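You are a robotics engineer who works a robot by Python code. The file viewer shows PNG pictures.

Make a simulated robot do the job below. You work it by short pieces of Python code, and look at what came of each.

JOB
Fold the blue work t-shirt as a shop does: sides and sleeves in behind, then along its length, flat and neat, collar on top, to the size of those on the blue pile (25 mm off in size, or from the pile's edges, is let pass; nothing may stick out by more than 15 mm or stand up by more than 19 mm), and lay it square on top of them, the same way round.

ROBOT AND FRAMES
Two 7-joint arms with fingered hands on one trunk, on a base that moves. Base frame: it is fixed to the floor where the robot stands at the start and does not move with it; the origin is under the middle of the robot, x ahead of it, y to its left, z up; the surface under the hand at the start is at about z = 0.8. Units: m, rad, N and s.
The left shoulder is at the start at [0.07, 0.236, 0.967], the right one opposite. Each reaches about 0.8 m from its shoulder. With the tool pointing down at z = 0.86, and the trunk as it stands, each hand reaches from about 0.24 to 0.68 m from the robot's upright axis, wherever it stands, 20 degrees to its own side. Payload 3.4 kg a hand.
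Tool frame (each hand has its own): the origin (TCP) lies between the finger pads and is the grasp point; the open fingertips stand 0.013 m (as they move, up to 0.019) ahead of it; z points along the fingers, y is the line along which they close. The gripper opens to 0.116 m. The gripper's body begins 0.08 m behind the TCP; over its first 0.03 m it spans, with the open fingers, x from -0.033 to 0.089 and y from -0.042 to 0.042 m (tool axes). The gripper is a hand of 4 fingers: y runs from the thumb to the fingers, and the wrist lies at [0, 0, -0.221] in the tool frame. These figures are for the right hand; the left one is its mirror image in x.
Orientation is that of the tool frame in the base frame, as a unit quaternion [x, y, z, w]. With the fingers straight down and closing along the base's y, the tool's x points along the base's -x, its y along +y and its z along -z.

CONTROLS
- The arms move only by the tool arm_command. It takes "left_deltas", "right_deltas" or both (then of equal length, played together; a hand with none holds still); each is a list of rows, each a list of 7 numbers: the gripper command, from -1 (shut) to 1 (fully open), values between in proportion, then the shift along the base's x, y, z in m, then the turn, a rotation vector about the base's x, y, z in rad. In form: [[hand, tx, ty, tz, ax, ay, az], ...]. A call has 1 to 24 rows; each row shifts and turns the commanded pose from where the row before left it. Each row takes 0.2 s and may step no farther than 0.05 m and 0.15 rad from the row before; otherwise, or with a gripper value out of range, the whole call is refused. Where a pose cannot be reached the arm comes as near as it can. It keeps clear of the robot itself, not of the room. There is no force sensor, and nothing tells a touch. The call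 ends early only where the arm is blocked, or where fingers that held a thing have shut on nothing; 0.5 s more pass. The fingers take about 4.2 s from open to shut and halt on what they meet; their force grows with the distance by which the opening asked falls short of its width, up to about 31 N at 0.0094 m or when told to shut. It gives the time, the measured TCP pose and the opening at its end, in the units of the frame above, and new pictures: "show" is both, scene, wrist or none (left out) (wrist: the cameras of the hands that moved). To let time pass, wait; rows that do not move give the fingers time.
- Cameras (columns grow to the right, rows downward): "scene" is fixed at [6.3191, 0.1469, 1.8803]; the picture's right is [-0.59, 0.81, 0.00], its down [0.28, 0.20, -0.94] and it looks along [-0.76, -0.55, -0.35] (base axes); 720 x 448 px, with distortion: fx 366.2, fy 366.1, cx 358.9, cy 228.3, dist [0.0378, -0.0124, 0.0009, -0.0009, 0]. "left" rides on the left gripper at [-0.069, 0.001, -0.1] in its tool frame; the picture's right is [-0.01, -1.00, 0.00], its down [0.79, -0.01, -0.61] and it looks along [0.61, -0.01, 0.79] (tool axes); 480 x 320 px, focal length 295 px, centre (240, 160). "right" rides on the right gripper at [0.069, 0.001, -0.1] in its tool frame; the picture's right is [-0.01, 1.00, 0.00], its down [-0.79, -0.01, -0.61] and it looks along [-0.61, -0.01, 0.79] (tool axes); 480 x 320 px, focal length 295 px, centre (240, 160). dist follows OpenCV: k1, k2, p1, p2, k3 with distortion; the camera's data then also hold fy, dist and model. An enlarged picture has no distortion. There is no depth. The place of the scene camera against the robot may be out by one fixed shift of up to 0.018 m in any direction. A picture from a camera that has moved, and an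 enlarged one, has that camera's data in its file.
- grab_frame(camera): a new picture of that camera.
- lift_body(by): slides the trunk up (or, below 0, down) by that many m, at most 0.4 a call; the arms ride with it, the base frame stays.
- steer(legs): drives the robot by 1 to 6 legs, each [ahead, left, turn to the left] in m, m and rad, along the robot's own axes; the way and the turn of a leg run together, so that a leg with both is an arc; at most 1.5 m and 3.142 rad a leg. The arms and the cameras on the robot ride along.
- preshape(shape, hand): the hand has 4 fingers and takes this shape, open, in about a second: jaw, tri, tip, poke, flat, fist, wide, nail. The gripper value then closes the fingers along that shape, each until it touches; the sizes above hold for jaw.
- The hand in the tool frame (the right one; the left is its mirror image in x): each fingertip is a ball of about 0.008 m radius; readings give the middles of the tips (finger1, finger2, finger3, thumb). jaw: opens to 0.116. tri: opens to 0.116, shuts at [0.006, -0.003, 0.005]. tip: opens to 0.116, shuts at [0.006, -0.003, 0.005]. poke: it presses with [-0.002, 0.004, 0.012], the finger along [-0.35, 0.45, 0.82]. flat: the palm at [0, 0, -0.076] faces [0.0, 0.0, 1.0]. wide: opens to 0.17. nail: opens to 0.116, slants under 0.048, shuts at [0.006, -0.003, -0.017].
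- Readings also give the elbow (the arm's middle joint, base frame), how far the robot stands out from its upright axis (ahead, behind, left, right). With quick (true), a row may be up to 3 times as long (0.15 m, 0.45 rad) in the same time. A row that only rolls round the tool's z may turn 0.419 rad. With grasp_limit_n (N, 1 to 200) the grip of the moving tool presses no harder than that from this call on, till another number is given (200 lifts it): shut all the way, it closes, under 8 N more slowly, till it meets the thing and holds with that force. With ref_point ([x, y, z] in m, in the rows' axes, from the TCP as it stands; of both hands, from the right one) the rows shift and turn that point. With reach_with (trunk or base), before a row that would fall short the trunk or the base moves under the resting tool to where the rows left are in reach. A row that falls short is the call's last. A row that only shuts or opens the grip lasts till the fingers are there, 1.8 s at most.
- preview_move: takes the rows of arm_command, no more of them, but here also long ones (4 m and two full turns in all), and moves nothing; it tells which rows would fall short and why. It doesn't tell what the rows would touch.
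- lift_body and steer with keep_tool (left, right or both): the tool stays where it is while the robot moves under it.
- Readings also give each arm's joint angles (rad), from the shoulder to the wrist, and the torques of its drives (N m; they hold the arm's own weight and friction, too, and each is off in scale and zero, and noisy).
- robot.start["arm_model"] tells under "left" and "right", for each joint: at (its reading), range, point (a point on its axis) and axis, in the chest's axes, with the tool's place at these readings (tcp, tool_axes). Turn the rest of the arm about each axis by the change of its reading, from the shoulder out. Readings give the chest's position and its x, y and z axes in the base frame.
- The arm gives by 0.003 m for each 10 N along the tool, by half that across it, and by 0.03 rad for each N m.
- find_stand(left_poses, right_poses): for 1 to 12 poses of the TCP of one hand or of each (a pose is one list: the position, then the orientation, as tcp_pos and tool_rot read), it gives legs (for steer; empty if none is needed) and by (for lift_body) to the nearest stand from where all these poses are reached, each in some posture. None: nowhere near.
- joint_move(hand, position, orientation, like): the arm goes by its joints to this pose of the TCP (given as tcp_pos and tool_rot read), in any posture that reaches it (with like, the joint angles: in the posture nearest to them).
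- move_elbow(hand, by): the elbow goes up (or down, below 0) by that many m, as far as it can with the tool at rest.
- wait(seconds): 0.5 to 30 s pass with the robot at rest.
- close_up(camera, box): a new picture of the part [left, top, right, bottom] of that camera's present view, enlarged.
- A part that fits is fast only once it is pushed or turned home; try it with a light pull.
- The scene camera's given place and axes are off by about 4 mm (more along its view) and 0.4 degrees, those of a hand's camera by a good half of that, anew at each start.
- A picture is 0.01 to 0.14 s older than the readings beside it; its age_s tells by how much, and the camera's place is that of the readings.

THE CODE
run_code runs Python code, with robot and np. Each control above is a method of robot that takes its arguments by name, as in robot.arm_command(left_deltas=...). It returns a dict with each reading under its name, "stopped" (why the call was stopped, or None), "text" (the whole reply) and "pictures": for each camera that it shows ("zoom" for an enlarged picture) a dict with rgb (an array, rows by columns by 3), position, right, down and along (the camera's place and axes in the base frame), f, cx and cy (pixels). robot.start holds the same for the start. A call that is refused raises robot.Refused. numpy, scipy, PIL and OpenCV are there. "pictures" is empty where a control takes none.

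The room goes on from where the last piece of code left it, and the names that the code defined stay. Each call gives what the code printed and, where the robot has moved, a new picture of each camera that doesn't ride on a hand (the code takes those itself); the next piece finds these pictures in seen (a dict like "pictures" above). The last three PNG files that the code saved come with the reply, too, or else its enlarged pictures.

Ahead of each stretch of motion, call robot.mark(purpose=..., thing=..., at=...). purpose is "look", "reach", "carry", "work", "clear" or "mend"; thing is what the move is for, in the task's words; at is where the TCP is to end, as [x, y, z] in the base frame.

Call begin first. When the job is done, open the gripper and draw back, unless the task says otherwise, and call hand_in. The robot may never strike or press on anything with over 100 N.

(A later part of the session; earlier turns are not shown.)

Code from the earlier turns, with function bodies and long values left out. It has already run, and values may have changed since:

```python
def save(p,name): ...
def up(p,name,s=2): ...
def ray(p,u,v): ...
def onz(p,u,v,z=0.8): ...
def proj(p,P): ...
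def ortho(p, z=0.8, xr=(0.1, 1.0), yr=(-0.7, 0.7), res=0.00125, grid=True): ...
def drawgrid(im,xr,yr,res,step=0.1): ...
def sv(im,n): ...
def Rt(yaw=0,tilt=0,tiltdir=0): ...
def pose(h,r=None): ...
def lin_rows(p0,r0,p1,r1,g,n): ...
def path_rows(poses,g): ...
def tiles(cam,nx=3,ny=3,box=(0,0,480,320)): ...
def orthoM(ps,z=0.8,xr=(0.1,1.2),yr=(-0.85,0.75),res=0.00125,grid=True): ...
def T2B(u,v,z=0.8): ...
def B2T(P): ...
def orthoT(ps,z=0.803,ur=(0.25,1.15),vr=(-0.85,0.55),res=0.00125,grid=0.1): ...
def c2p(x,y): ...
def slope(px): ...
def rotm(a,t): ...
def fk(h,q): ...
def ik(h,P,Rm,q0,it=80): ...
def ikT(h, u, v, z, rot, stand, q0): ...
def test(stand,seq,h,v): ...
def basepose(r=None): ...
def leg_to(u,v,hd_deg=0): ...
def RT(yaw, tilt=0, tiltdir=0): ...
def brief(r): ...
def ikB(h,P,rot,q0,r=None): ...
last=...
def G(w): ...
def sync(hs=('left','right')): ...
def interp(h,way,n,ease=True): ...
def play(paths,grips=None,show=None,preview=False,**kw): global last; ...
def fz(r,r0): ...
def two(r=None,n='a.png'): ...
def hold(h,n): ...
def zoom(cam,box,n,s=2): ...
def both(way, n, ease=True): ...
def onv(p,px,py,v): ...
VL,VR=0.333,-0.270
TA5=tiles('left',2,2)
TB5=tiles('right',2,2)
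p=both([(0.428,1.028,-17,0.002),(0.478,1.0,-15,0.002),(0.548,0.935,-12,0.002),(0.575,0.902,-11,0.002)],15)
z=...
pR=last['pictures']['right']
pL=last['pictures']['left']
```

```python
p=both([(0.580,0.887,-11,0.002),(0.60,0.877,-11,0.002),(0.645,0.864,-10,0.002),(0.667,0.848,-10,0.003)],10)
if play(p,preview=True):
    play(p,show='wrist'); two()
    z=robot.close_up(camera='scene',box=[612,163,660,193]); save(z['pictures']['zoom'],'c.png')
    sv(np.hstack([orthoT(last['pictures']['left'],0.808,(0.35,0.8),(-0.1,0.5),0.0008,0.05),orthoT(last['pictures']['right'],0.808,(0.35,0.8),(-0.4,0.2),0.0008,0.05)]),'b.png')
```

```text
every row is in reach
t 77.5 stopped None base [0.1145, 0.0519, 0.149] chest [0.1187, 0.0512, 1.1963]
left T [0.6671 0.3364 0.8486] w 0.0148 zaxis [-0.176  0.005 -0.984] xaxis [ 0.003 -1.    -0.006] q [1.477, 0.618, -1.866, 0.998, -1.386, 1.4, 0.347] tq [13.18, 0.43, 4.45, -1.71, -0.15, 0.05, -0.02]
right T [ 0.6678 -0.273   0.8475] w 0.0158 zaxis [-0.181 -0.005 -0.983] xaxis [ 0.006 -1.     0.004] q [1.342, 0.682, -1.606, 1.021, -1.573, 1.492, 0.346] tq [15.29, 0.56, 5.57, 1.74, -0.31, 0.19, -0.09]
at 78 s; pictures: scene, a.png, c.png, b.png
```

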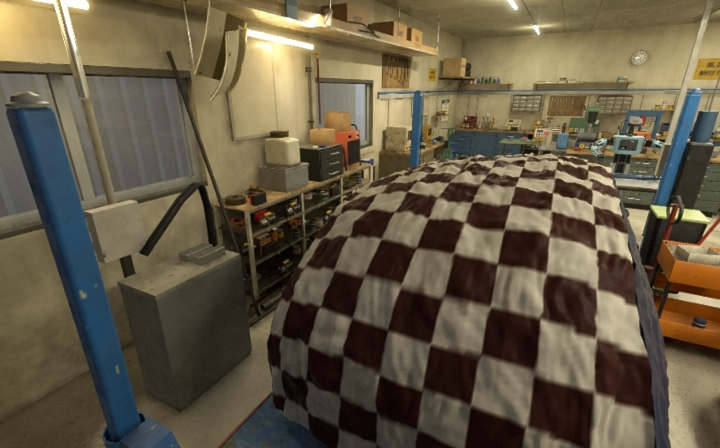

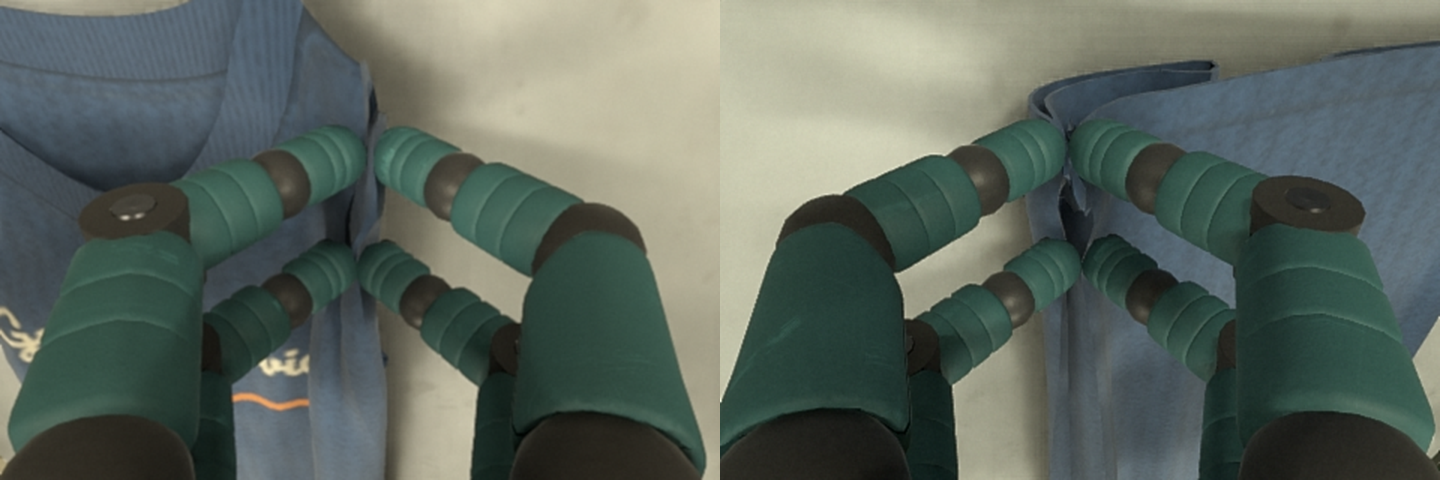

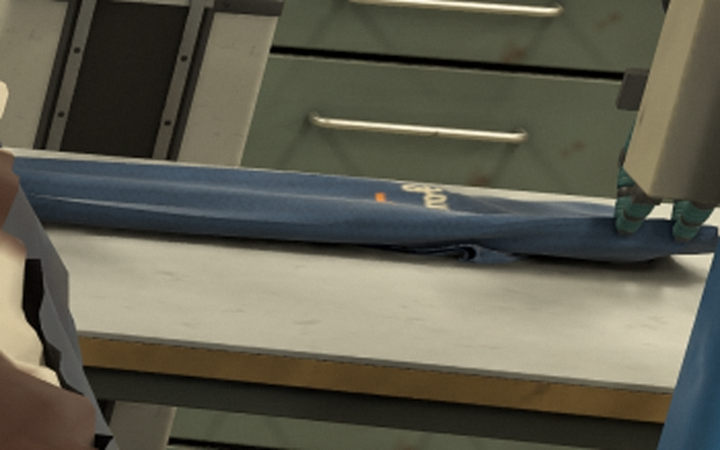

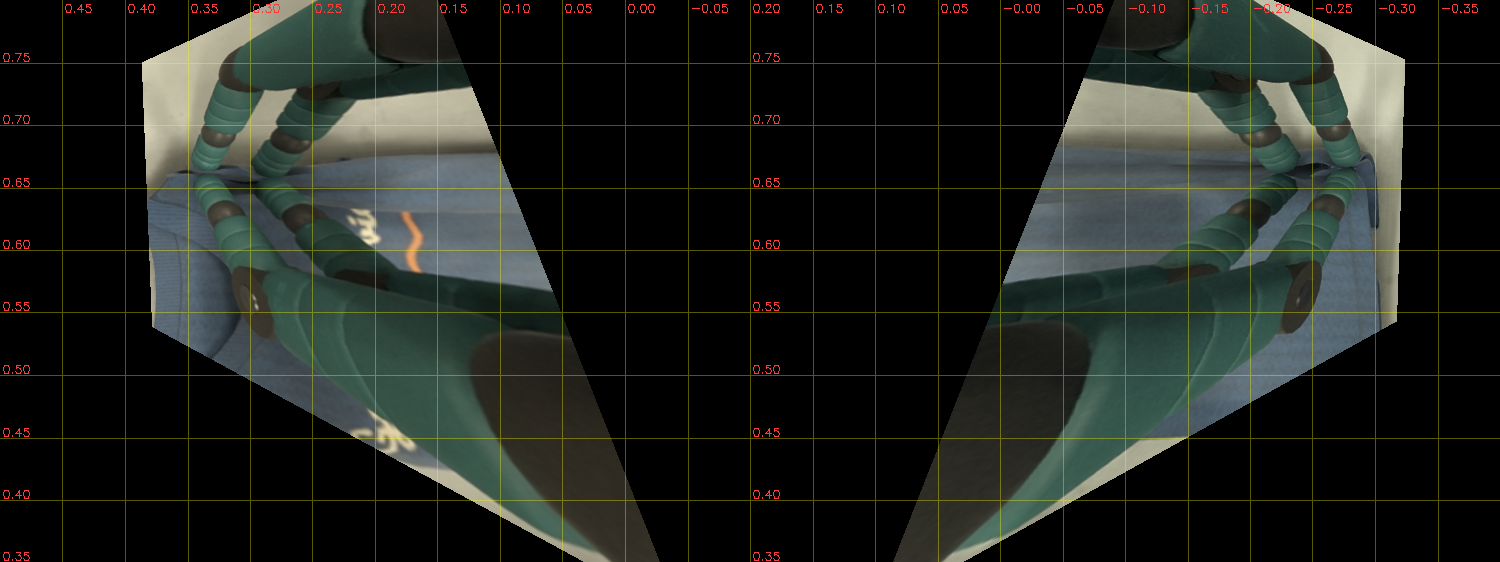

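```python
pR=last['pictures']['right'];pL=last['pictures']['left']
print('first flap edge',B2T(onz(pR,407,39,0.803)),'second',B2T(onz(pR,330,42,0.803)))
a=zoom('right',[360,0,480,100],'a.png');b=zoom('right',[360,150,480,320],'b.png');c=zoom('left',[0,170,150,320],'c.png')
```

```text
first flap edge [ 0.57227915 -0.29967453  0.803     ] second [ 0.61521492 -0.30044448  0.803     ]
at 80 s; pictures: a.png, b.png, c.png
```

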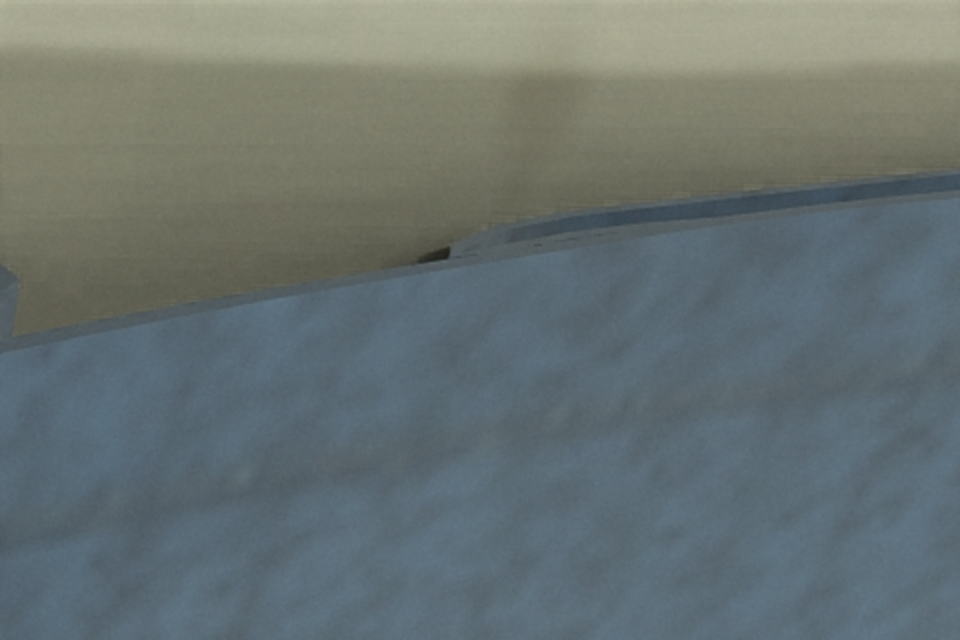

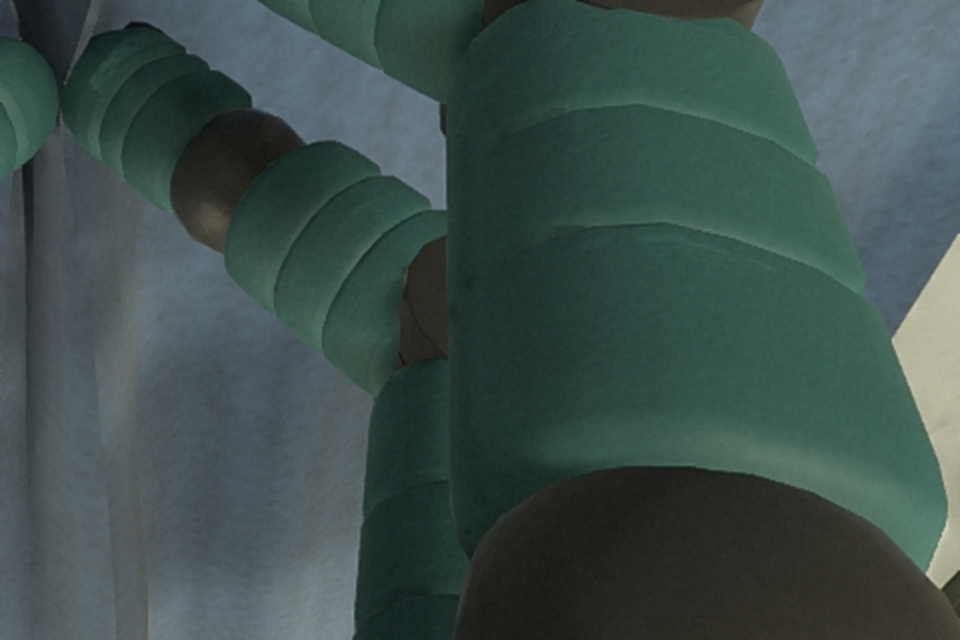

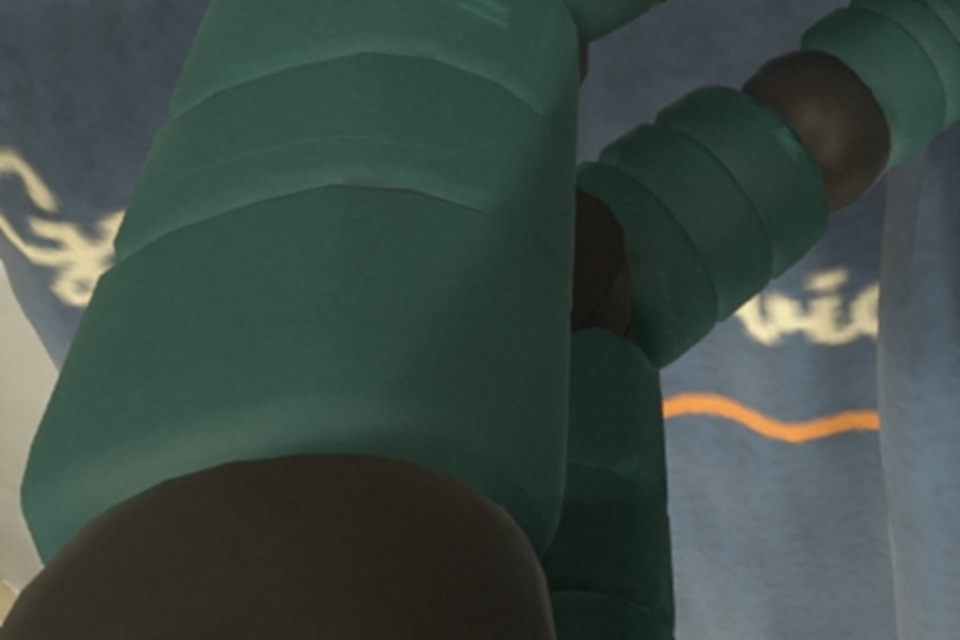

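```python
p=both([(0.62,0.895,-10,0.002),(0.54,0.995,-12,0.002),(0.475,1.055,-14,0.002),(0.445,1.063,-15,0.002)],18)
if play(p,preview=True):
    robot.mark(purpose='mend',thing='blue work t-shirt, widen the strip to the size of the pile',at=list(T2B(0.445,VL,1.063)))
    play(p,show='wrist'); two()
    z=robot.close_up(camera='scene',box=[612,155,668,190]); save(z['pictures']['zoom'],'c.png')
    sv(np.hstack([orthoT(last['pictures']['left'],0.805,(0.30,0.8),(-0.1,0.5),0.0008,0.05),orthoT(last['pictures']['right'],0.805,(0.30,0.8),(-0.4,0.4),0.0008,0.05)]),'b.png')
```

```text
every row is in reach
t 84.2 stopped None base [0.1145, 0.0519, 0.149] chest [0.1169, 0.051, 1.1969]
left T [0.4453 0.336  1.064 ] w 0.0148 zaxis [-0.254 -0.001 -0.967] xaxis [ 0.005 -1.    -0.   ] q [1.997, 1.335, -1.754, 2.138, -1.168, 1.887, 0.846] tq [6.12, -2.8, 6.27, -1.88, 0.17, 0.41, -0.04]
right T [ 0.4462 -0.2717  1.0631] w 0.0158 zaxis [-0.266 -0.006 -0.964] xaxis [ 0.005 -1.     0.005] q [1.693, 1.377, -1.428, 2.147, -1.206, 1.962, 0.853] tq [7.44, -1.52, 6.41, 0.94, 0.16, 0.55, -0.09]
at 85 s; pictures: scene, a.png, c.png, b.png
```

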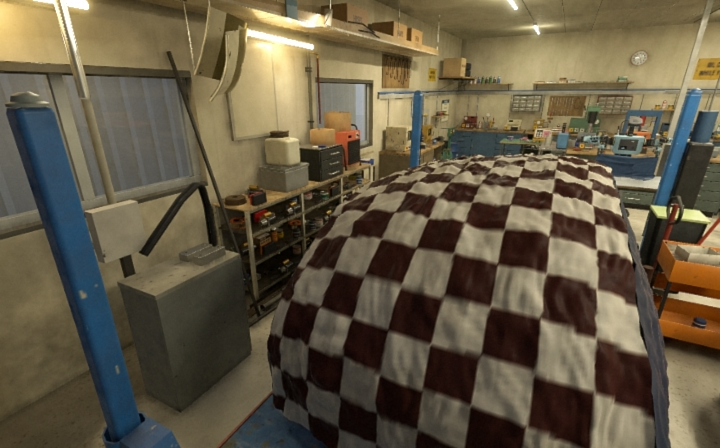

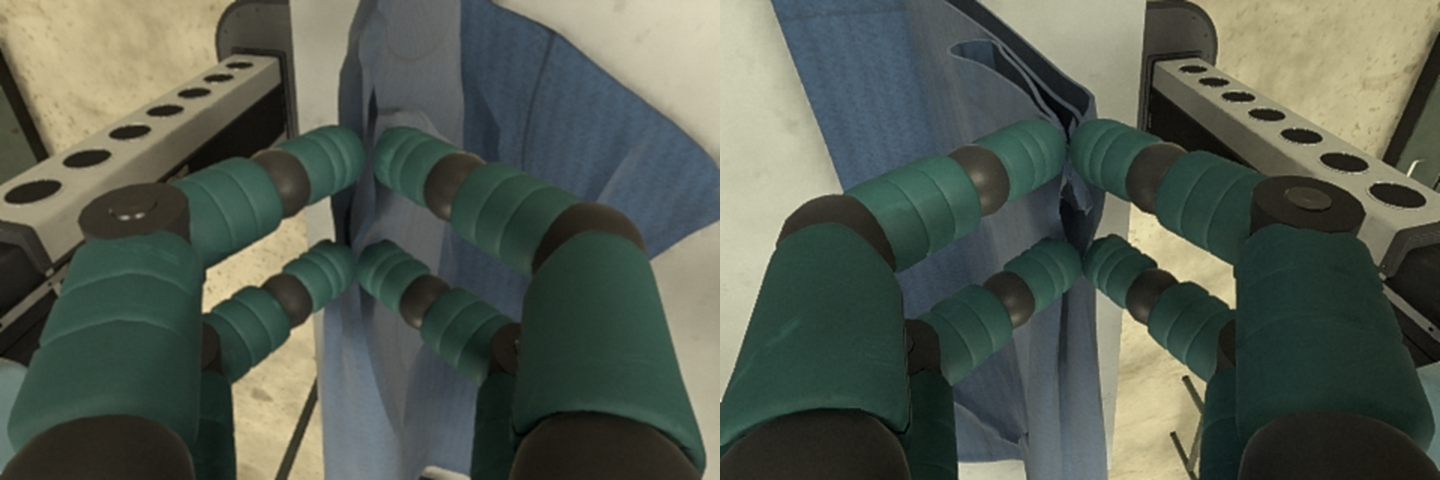

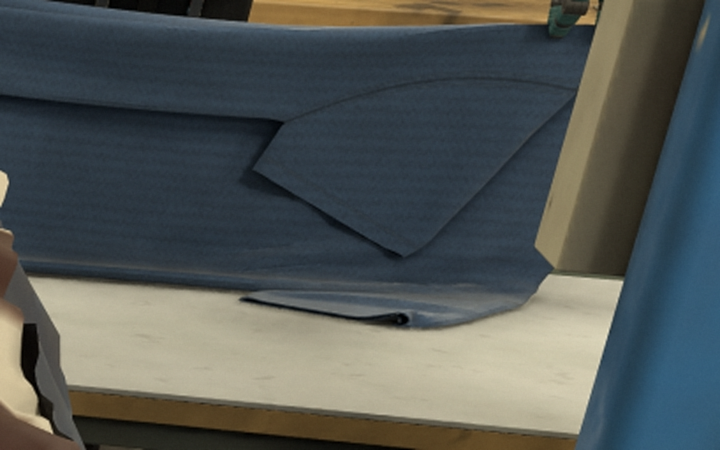

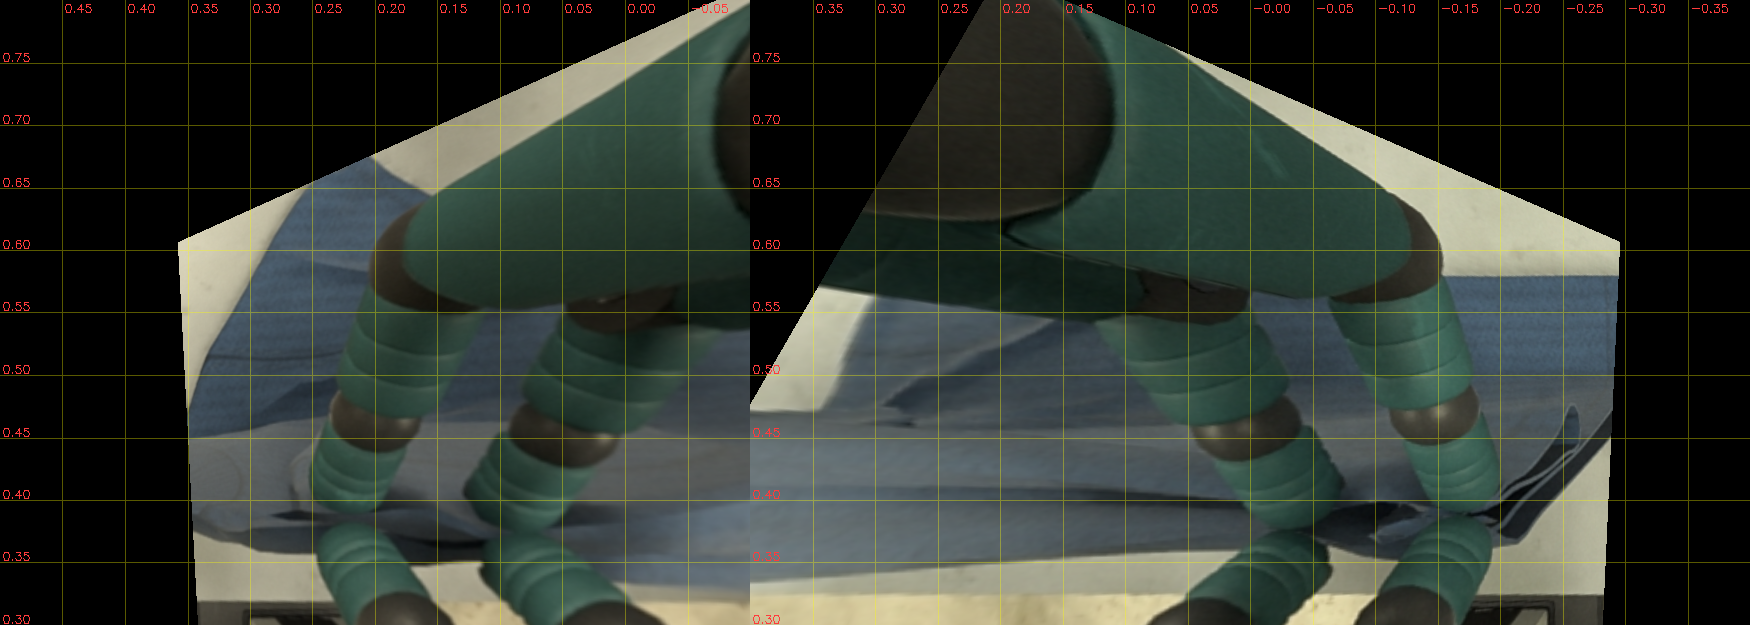

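```python
p=both([(0.482,1.063,-13,0.002),(0.502,1.047,-12,0.002),(0.547,1.014,-10,0.002),(0.60,0.947,-7,0.002),(0.626,0.902,-5,0.002)],16)
if play(p,preview=True):
    robot.mark(purpose='work',thing='blue work t-shirt, fold the far side and sleeve in behind',at=list(T2B(0.725,VL,0.828)))
    play(p,show='wrist'); two()
    z=robot.close_up(camera='scene',box=[612,163,660,193]); save(z['pictures']['zoom'],'c.png')
    sv(np.hstack([orthoT(last['pictures']['left'],0.81,(0.35,0.8),(-0.1,0.5),0.0008,0.05),orthoT(last['pictures']['right'],0.81,(0.35,0.8),(-0.4,0.2),0.0008,0.05)]),'b.png')
```

```text
every row is in reach
t 88.9 stopped None base [0.1145, 0.0519, 0.149] chest [0.1181, 0.0512, 1.1979]
left T [0.6263 0.3353 0.9029] w 0.0148 zaxis [-0.09   0.003 -0.996] xaxis [ 0.003 -1.    -0.004] q [1.639, 0.887, -1.892, 1.48, -1.456, 1.382, 0.559] tq [10.96, -0.12, 6.09, -0.52, -0.13, 0.03, 0.02]
right T [ 0.627  -0.272   0.9023] w 0.0158 zaxis [-0.095 -0.003 -0.995] xaxis [ 0.004 -1.     0.003] q [1.429, 0.955, -1.599, 1.496, -1.597, 1.501, 0.55] tq [12.91, 0.88, 6.84, 2.32, -0.18, 0.15, -0.14]
at 89 s; pictures: scene, a.png, c.png, b.png
```

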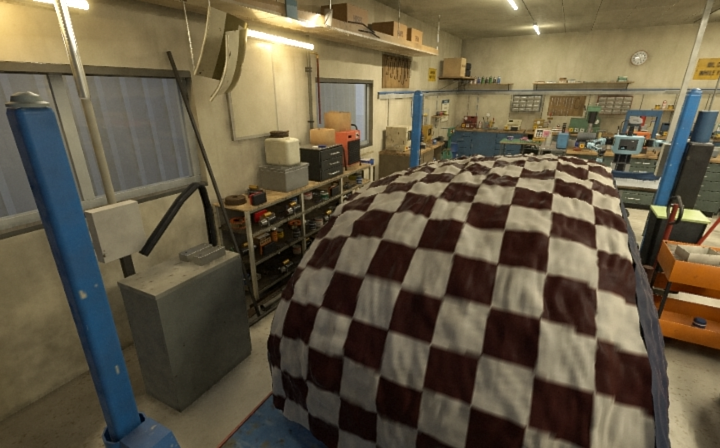

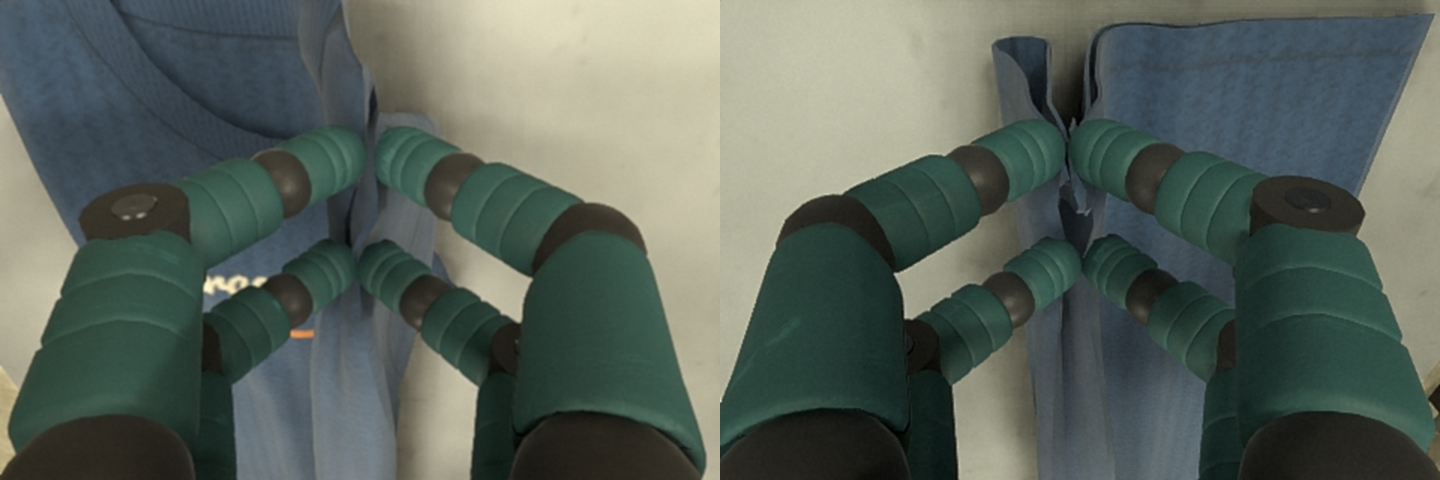

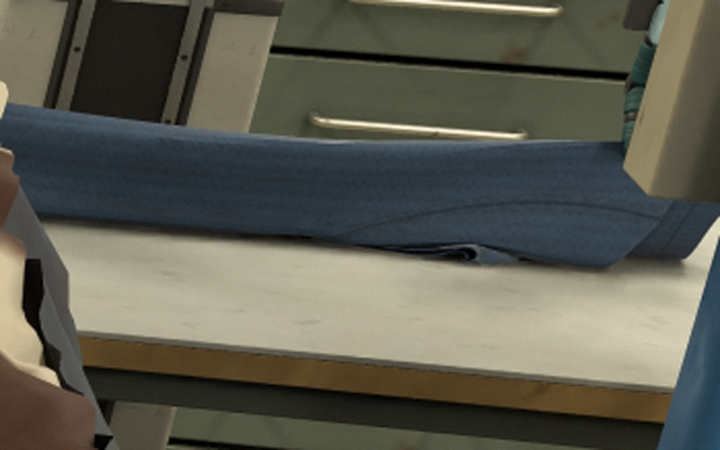

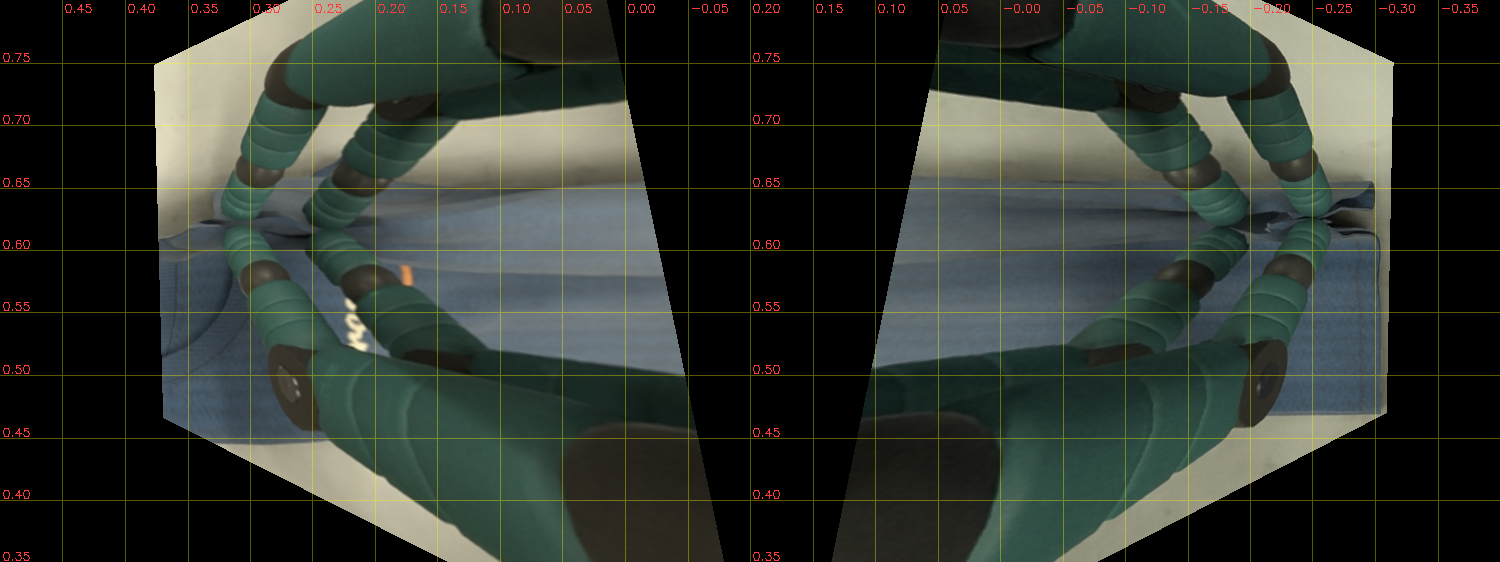

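```python
p=both([(0.624,0.887,-5,0.002),(0.645,0.877,-5,0.002),(0.685,0.863,-3,0.002),(0.703,0.848,-2,0.003),(0.719,0.829,-2,0.003)],13)
if play(p,preview=True):
    play(p,show='wrist'); two()
    z=robot.close_up(camera='scene',box=[612,163,660,193]); save(z['pictures']['zoom'],'c.png')
    sv(np.hstack([orthoT(last['pictures']['left'],0.81,(0.35,0.8),(-0.1,0.5),0.0008,0.05),orthoT(last['pictures']['right'],0.81,(0.35,0.8),(-0.4,0.2),0.0008,0.05)]),'b.png')
```

```text
every row is in reach
t 92.7 stopped None base [0.1145, 0.0519, 0.149] chest [0.1185, 0.0512, 1.1979]
left T [0.7192 0.3361 0.8296] w 0.0148 zaxis [-0.032  0.004 -0.999] xaxis [ 0.003 -1.    -0.004] q [1.408, 0.485, -1.838, 0.747, -1.408, 1.264, 0.244] tq [14.6, 1.06, 4.05, -1.73, -0.12, -0.05, 0.01]
right T [ 0.7203 -0.2724  0.8292] w 0.0158 zaxis [-0.039 -0.004 -0.999] xaxis [ 0.005 -1.     0.004] q [1.312, 0.545, -1.59, 0.773, -1.611, 1.34, 0.241] tq [16.58, 0.94, 4.73, 1.58, -0.22, 0.03, -0.11]
at 93 s; pictures: scene, a.png, c.png, b.png
```

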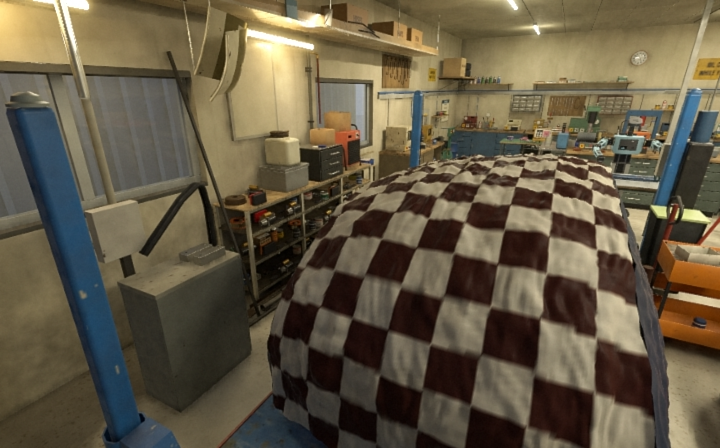

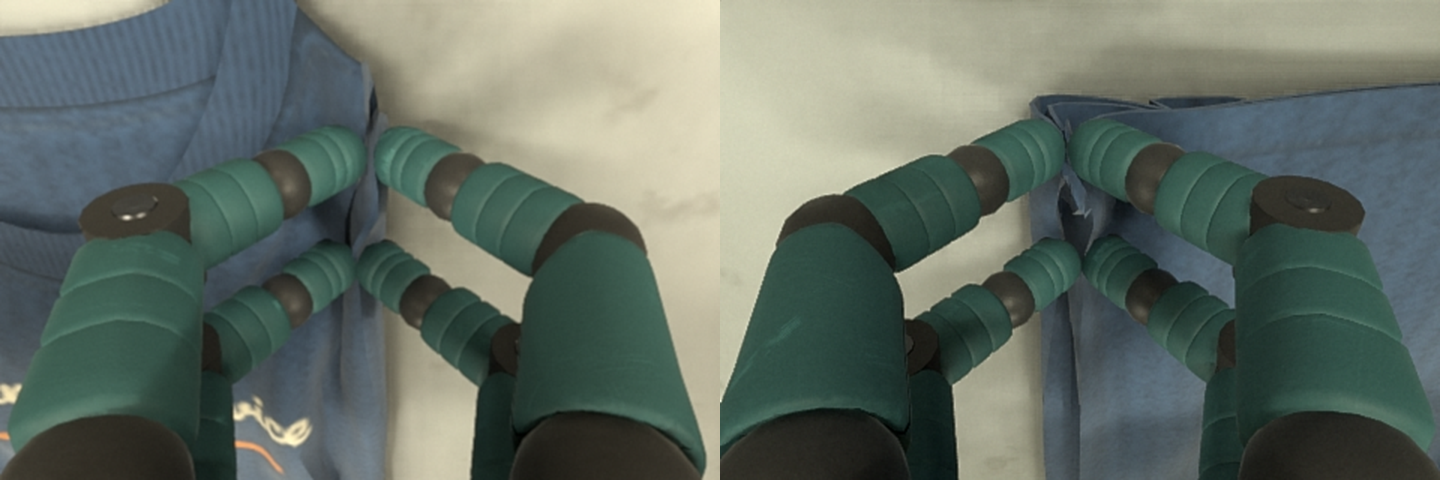

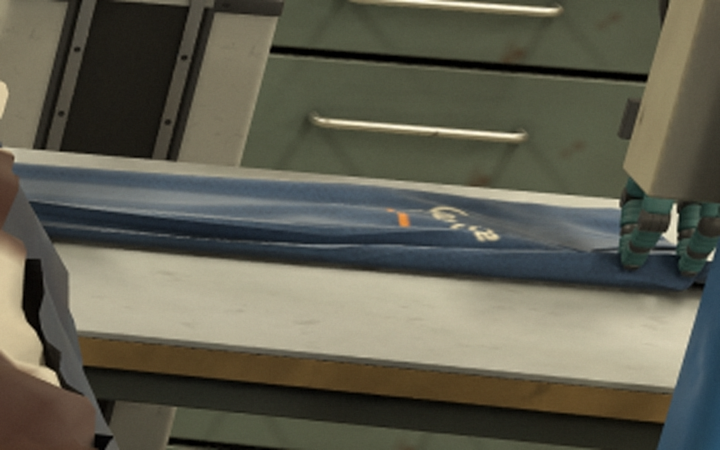

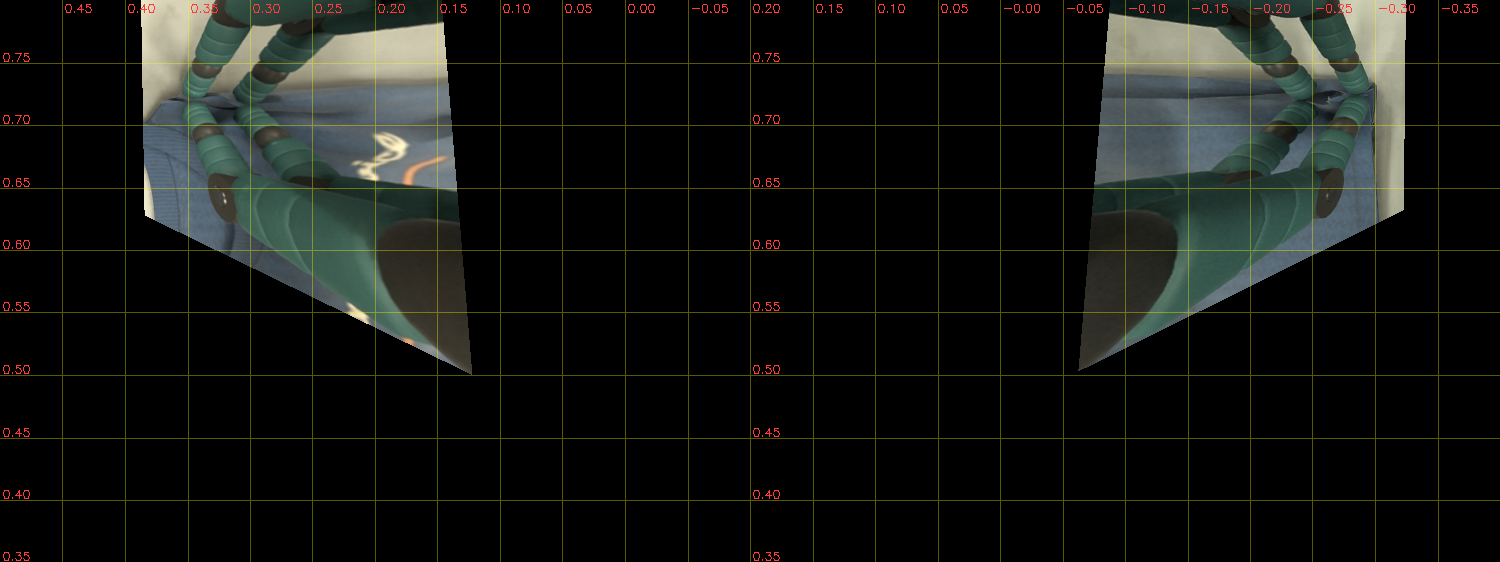

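```python
zoom('right',[195,30,375,120],'a.png',3);
```

```text
at 93 s; pictures: a.png
```

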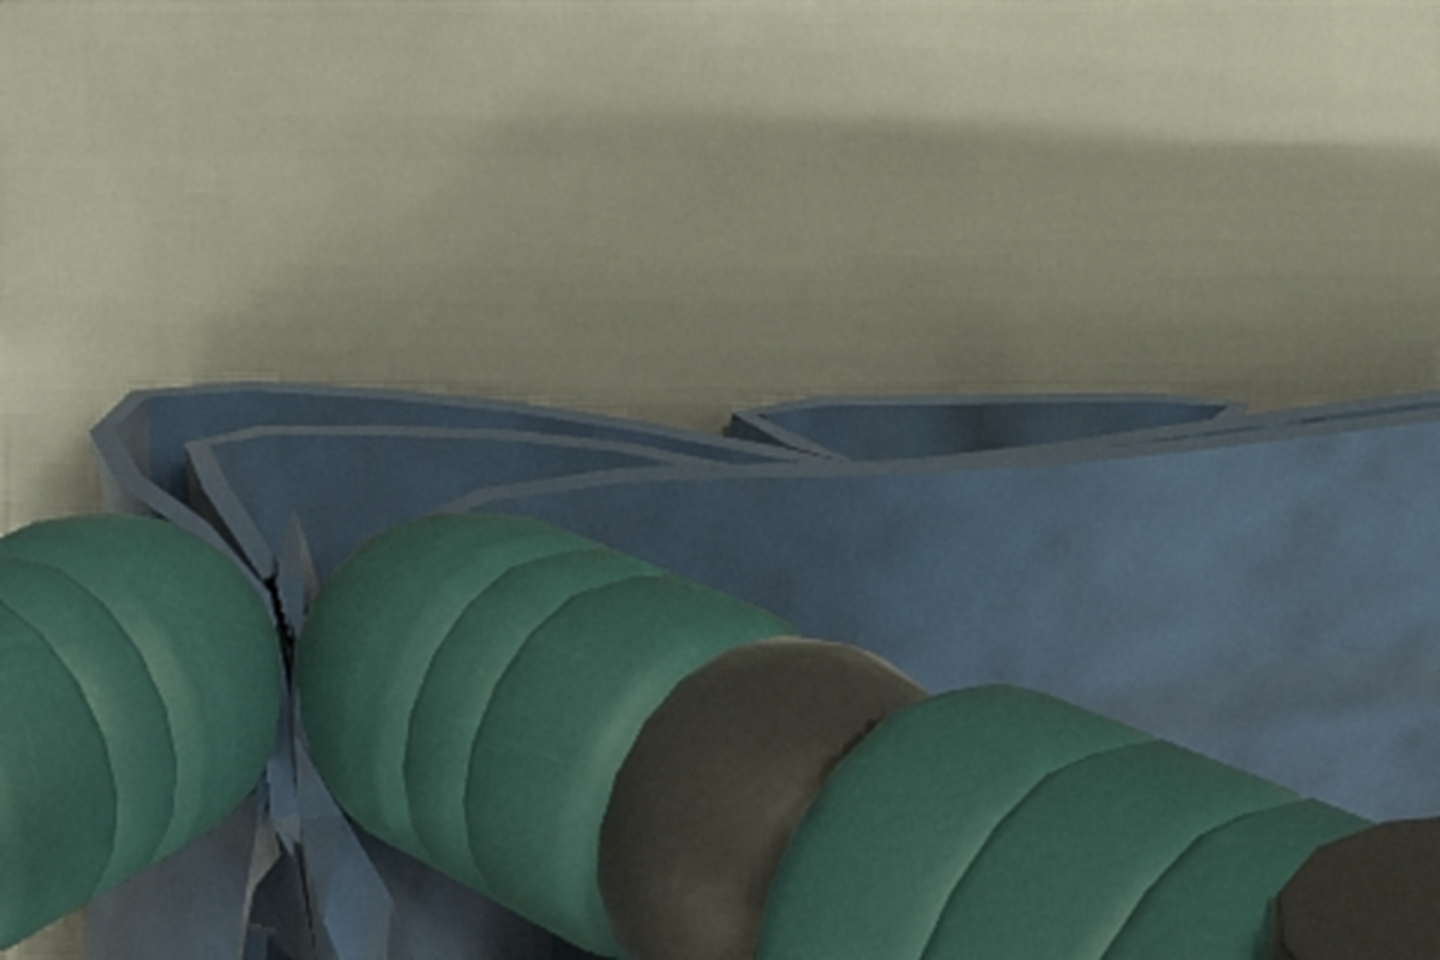

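```python
robot.mark(purpose='clear',thing='blue work t-shirt, let go of the far fold',at=list(T2B(0.73,VL,0.83)))
p=both([(0.732,0.831,0,0.003)],6,False)
if play(p,preview=True):
    play(p,{h:G(0.04) for h in p},show='wrist'); two(n='a.png')
```

```text
every row is in reach
t 95.7 stopped None base [0.1145, 0.0519, 0.149] chest [0.1186, 0.0512, 1.1979]
left T [0.7311 0.3359 0.8319] w 0.0407 zaxis [-0.001  0.002 -1.   ] xaxis [ 0.005 -1.    -0.002] q [1.405, 0.457, -1.829, 0.693, -1.41, 1.244, 0.223] tq [14.27, 0.65, 3.88, -1.46, 0.09, -0.03, -0.05]
right T [ 0.7323 -0.2738  0.8317] w 0.0407 zaxis [-0.006 -0.002 -1.   ] xaxis [ 0.003 -1.     0.002] q [1.316, 0.522, -1.583, 0.724, -1.614, 1.314, 0.218] tq [16.42, -0.14, 4.66, 1.61, 0.05, 0.05, -0.15]
at 96 s; pictures: scene, a.png
```

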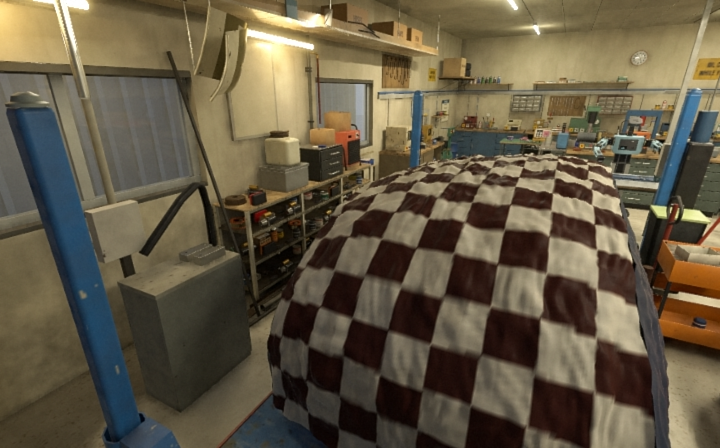

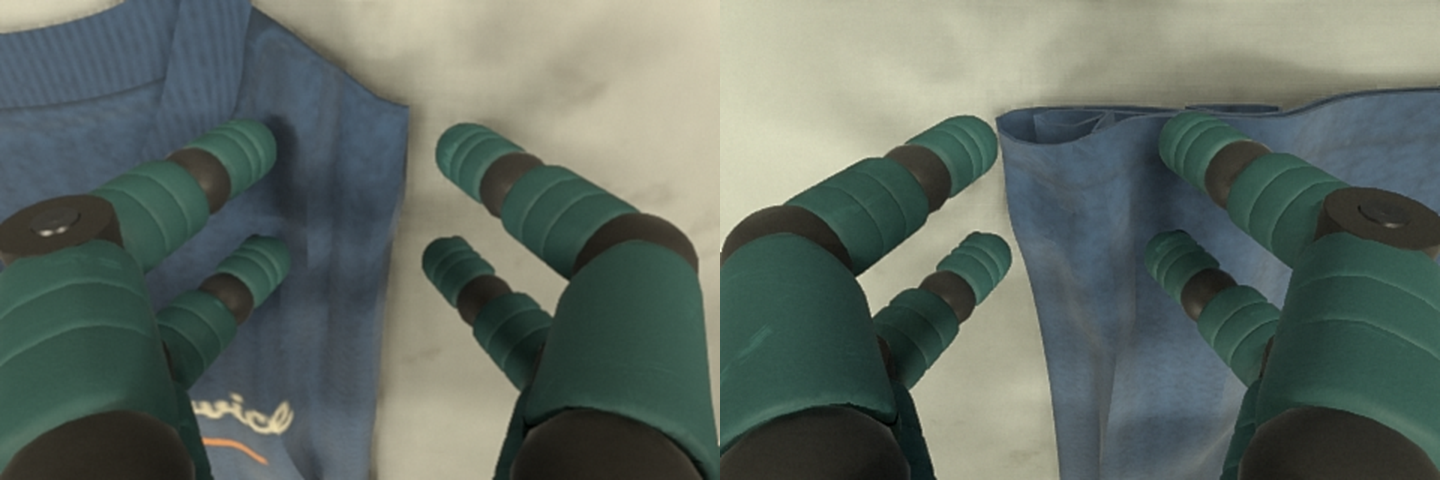

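```python
p=both([(0.728,0.88,0,0.003),(0.66,1.0,0,0.015),(0.61,1.06,0,0.02)],13)
if play(p,preview=True):
    robot.mark(purpose='reach',thing='blue work t-shirt, middle of its length',at=list(T2B(0.69,0.05,0.86)))
    play(p,{h:[G(0.04)]*2+[G(0.085)]*11 for h in p},show='wrist'); two(n='a.png')
    TA6=tiles('left',2,2);TB6=tiles('right',2,2)
    sv(orthoT(TA6,0.812,(0.35,0.9),(-0.4,0.5),0.0008,0.05),'b.png');sv(orthoT(TB6,0.812,(0.35,0.9),(-0.4,0.5),0.0008,0.05),'c.png')
```

```text
every row is in reach
t 99.7 stopped None base [0.1145, 0.0519, 0.149] chest [0.1177, 0.0511, 1.1969]
left T [0.6093 0.3536 1.0609] w 0.085 zaxis [-0.001  0.002 -1.   ] xaxis [ 0.005 -1.    -0.002] q [1.943, 1.042, -1.785, 1.644, -1.381, 1.665, 0.585] tq [9.59, -2.6, 6.64, -1.72, 0.05, -0.05, -0.03]
right T [ 0.6104 -0.2894  1.0604] w 0.0835 zaxis [-0.006  0.    -1.   ] xaxis [ 0.003 -1.    -0.   ] q [1.707, 1.094, -1.482, 1.656, -1.489, 1.777, 0.581] tq [11.47, -1.75, 7.33, 1.74, 0.01, 0.06, -0.1]
at 100 s; pictures: scene, a.png, b.png, c.png
```

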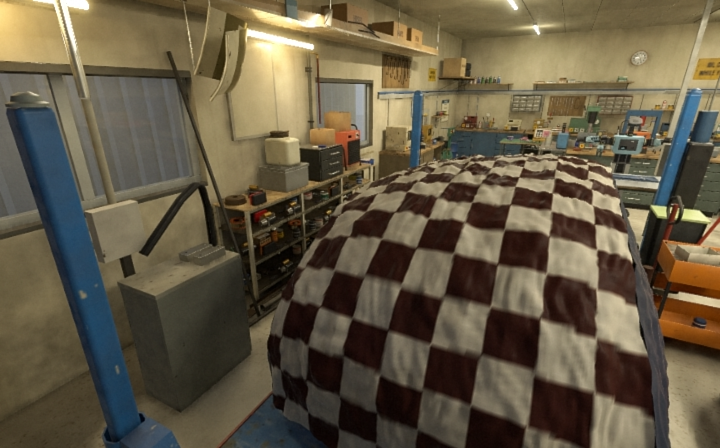

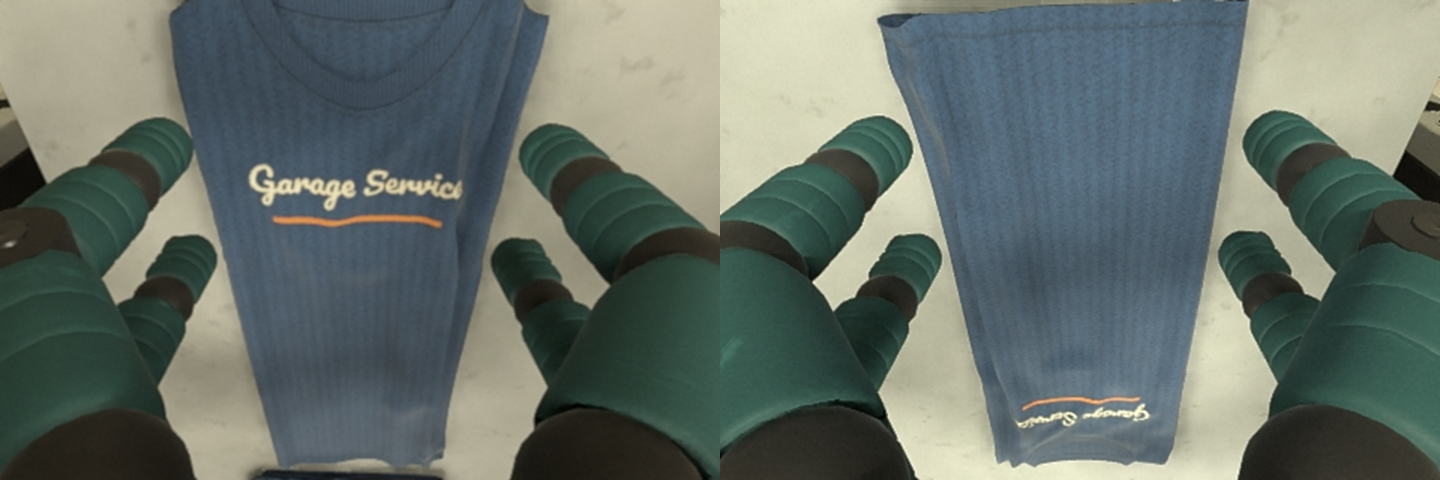

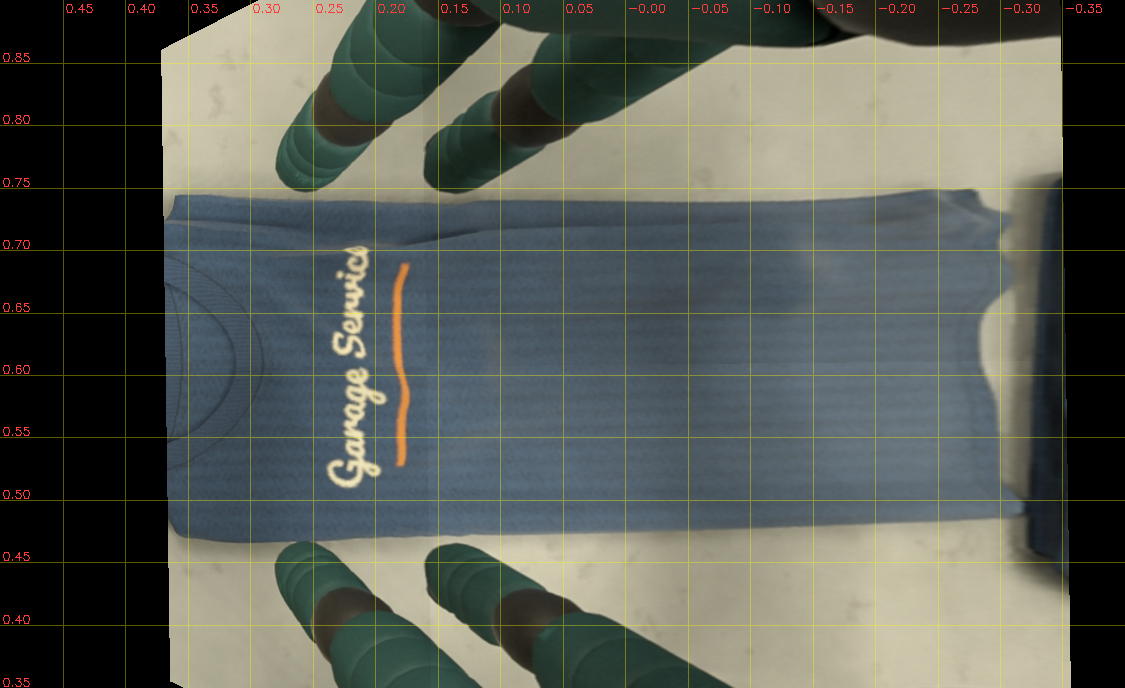

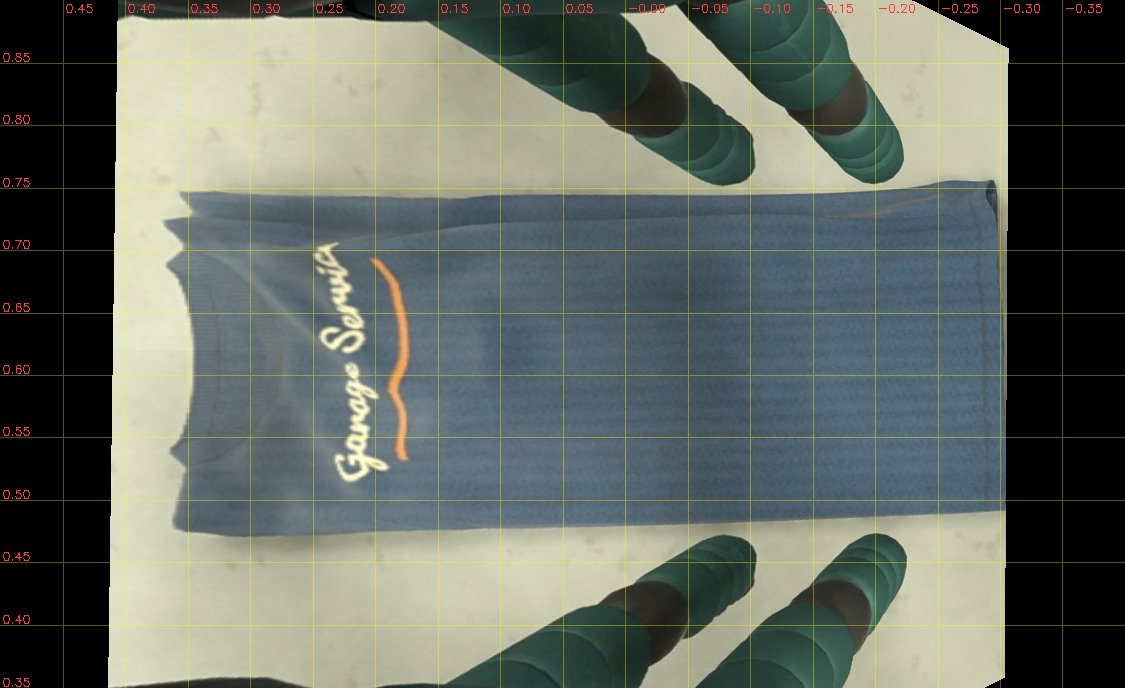

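```python
z=robot.close_up(camera='scene',box=[616,168,656,190]); save(z['pictures']['zoom'],'c.png')
zoom('left',[240,0,390,200],'a.png');zoom('right',[90,0,240,200],'b.png');
```

```text
at 100 s; pictures: c.png, a.png, b.png
```

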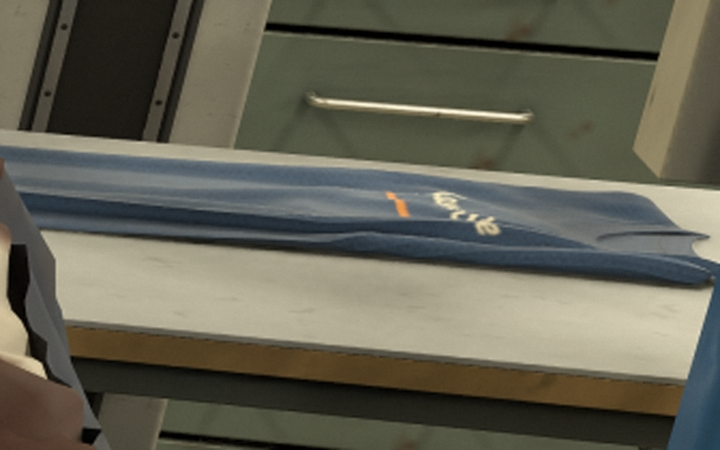

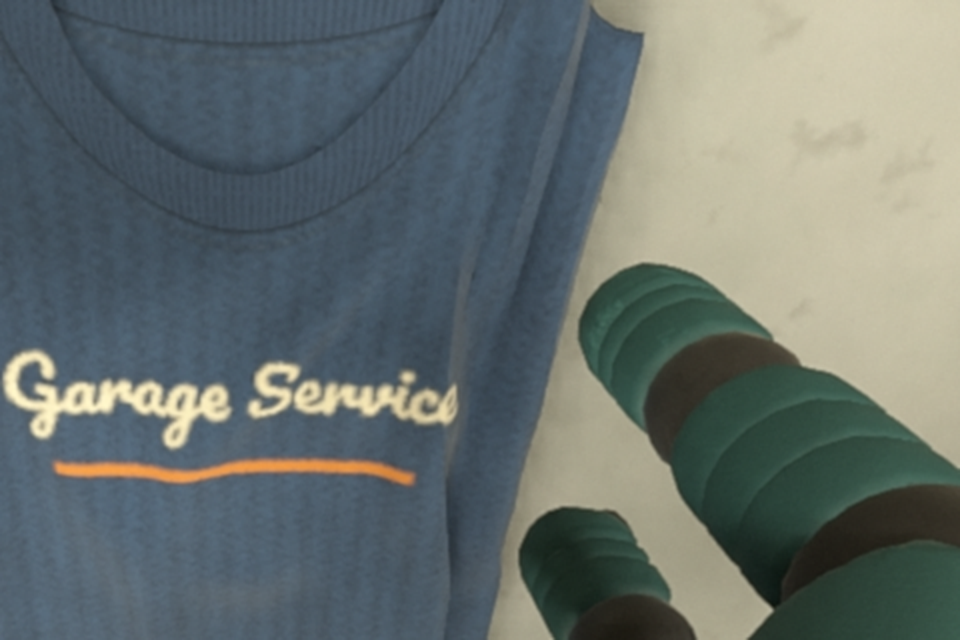

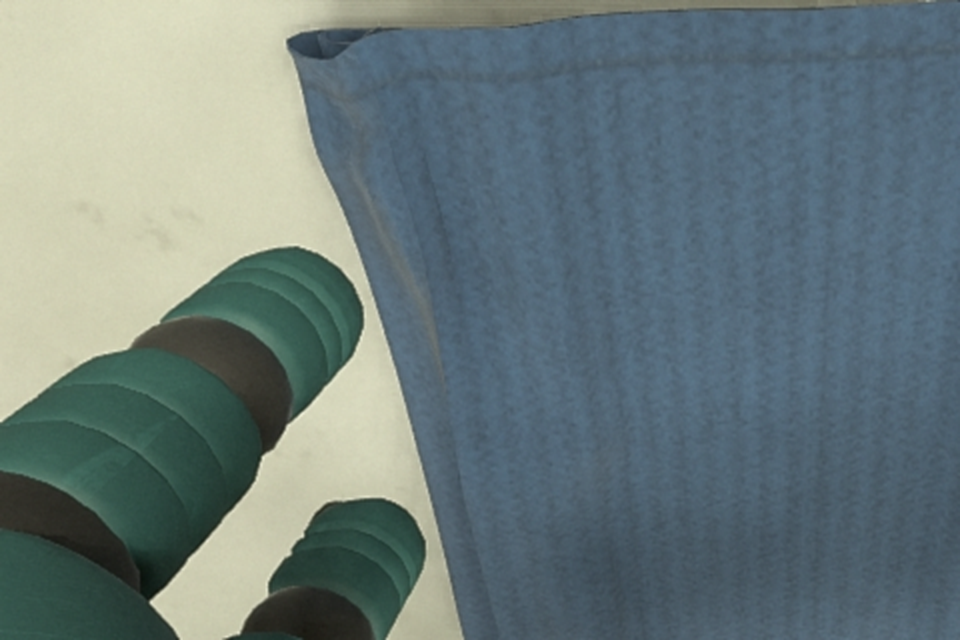

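```python
from scipy import ndimage as ndi
import matplotlib
```

```text
Traceback (most recent call last):
  File "code46", line 3, in <module>
    import matplotlib
ModuleNotFoundError: No module named 'matplotlib'
at 100 s; pictures: none, as the robot has not moved
```

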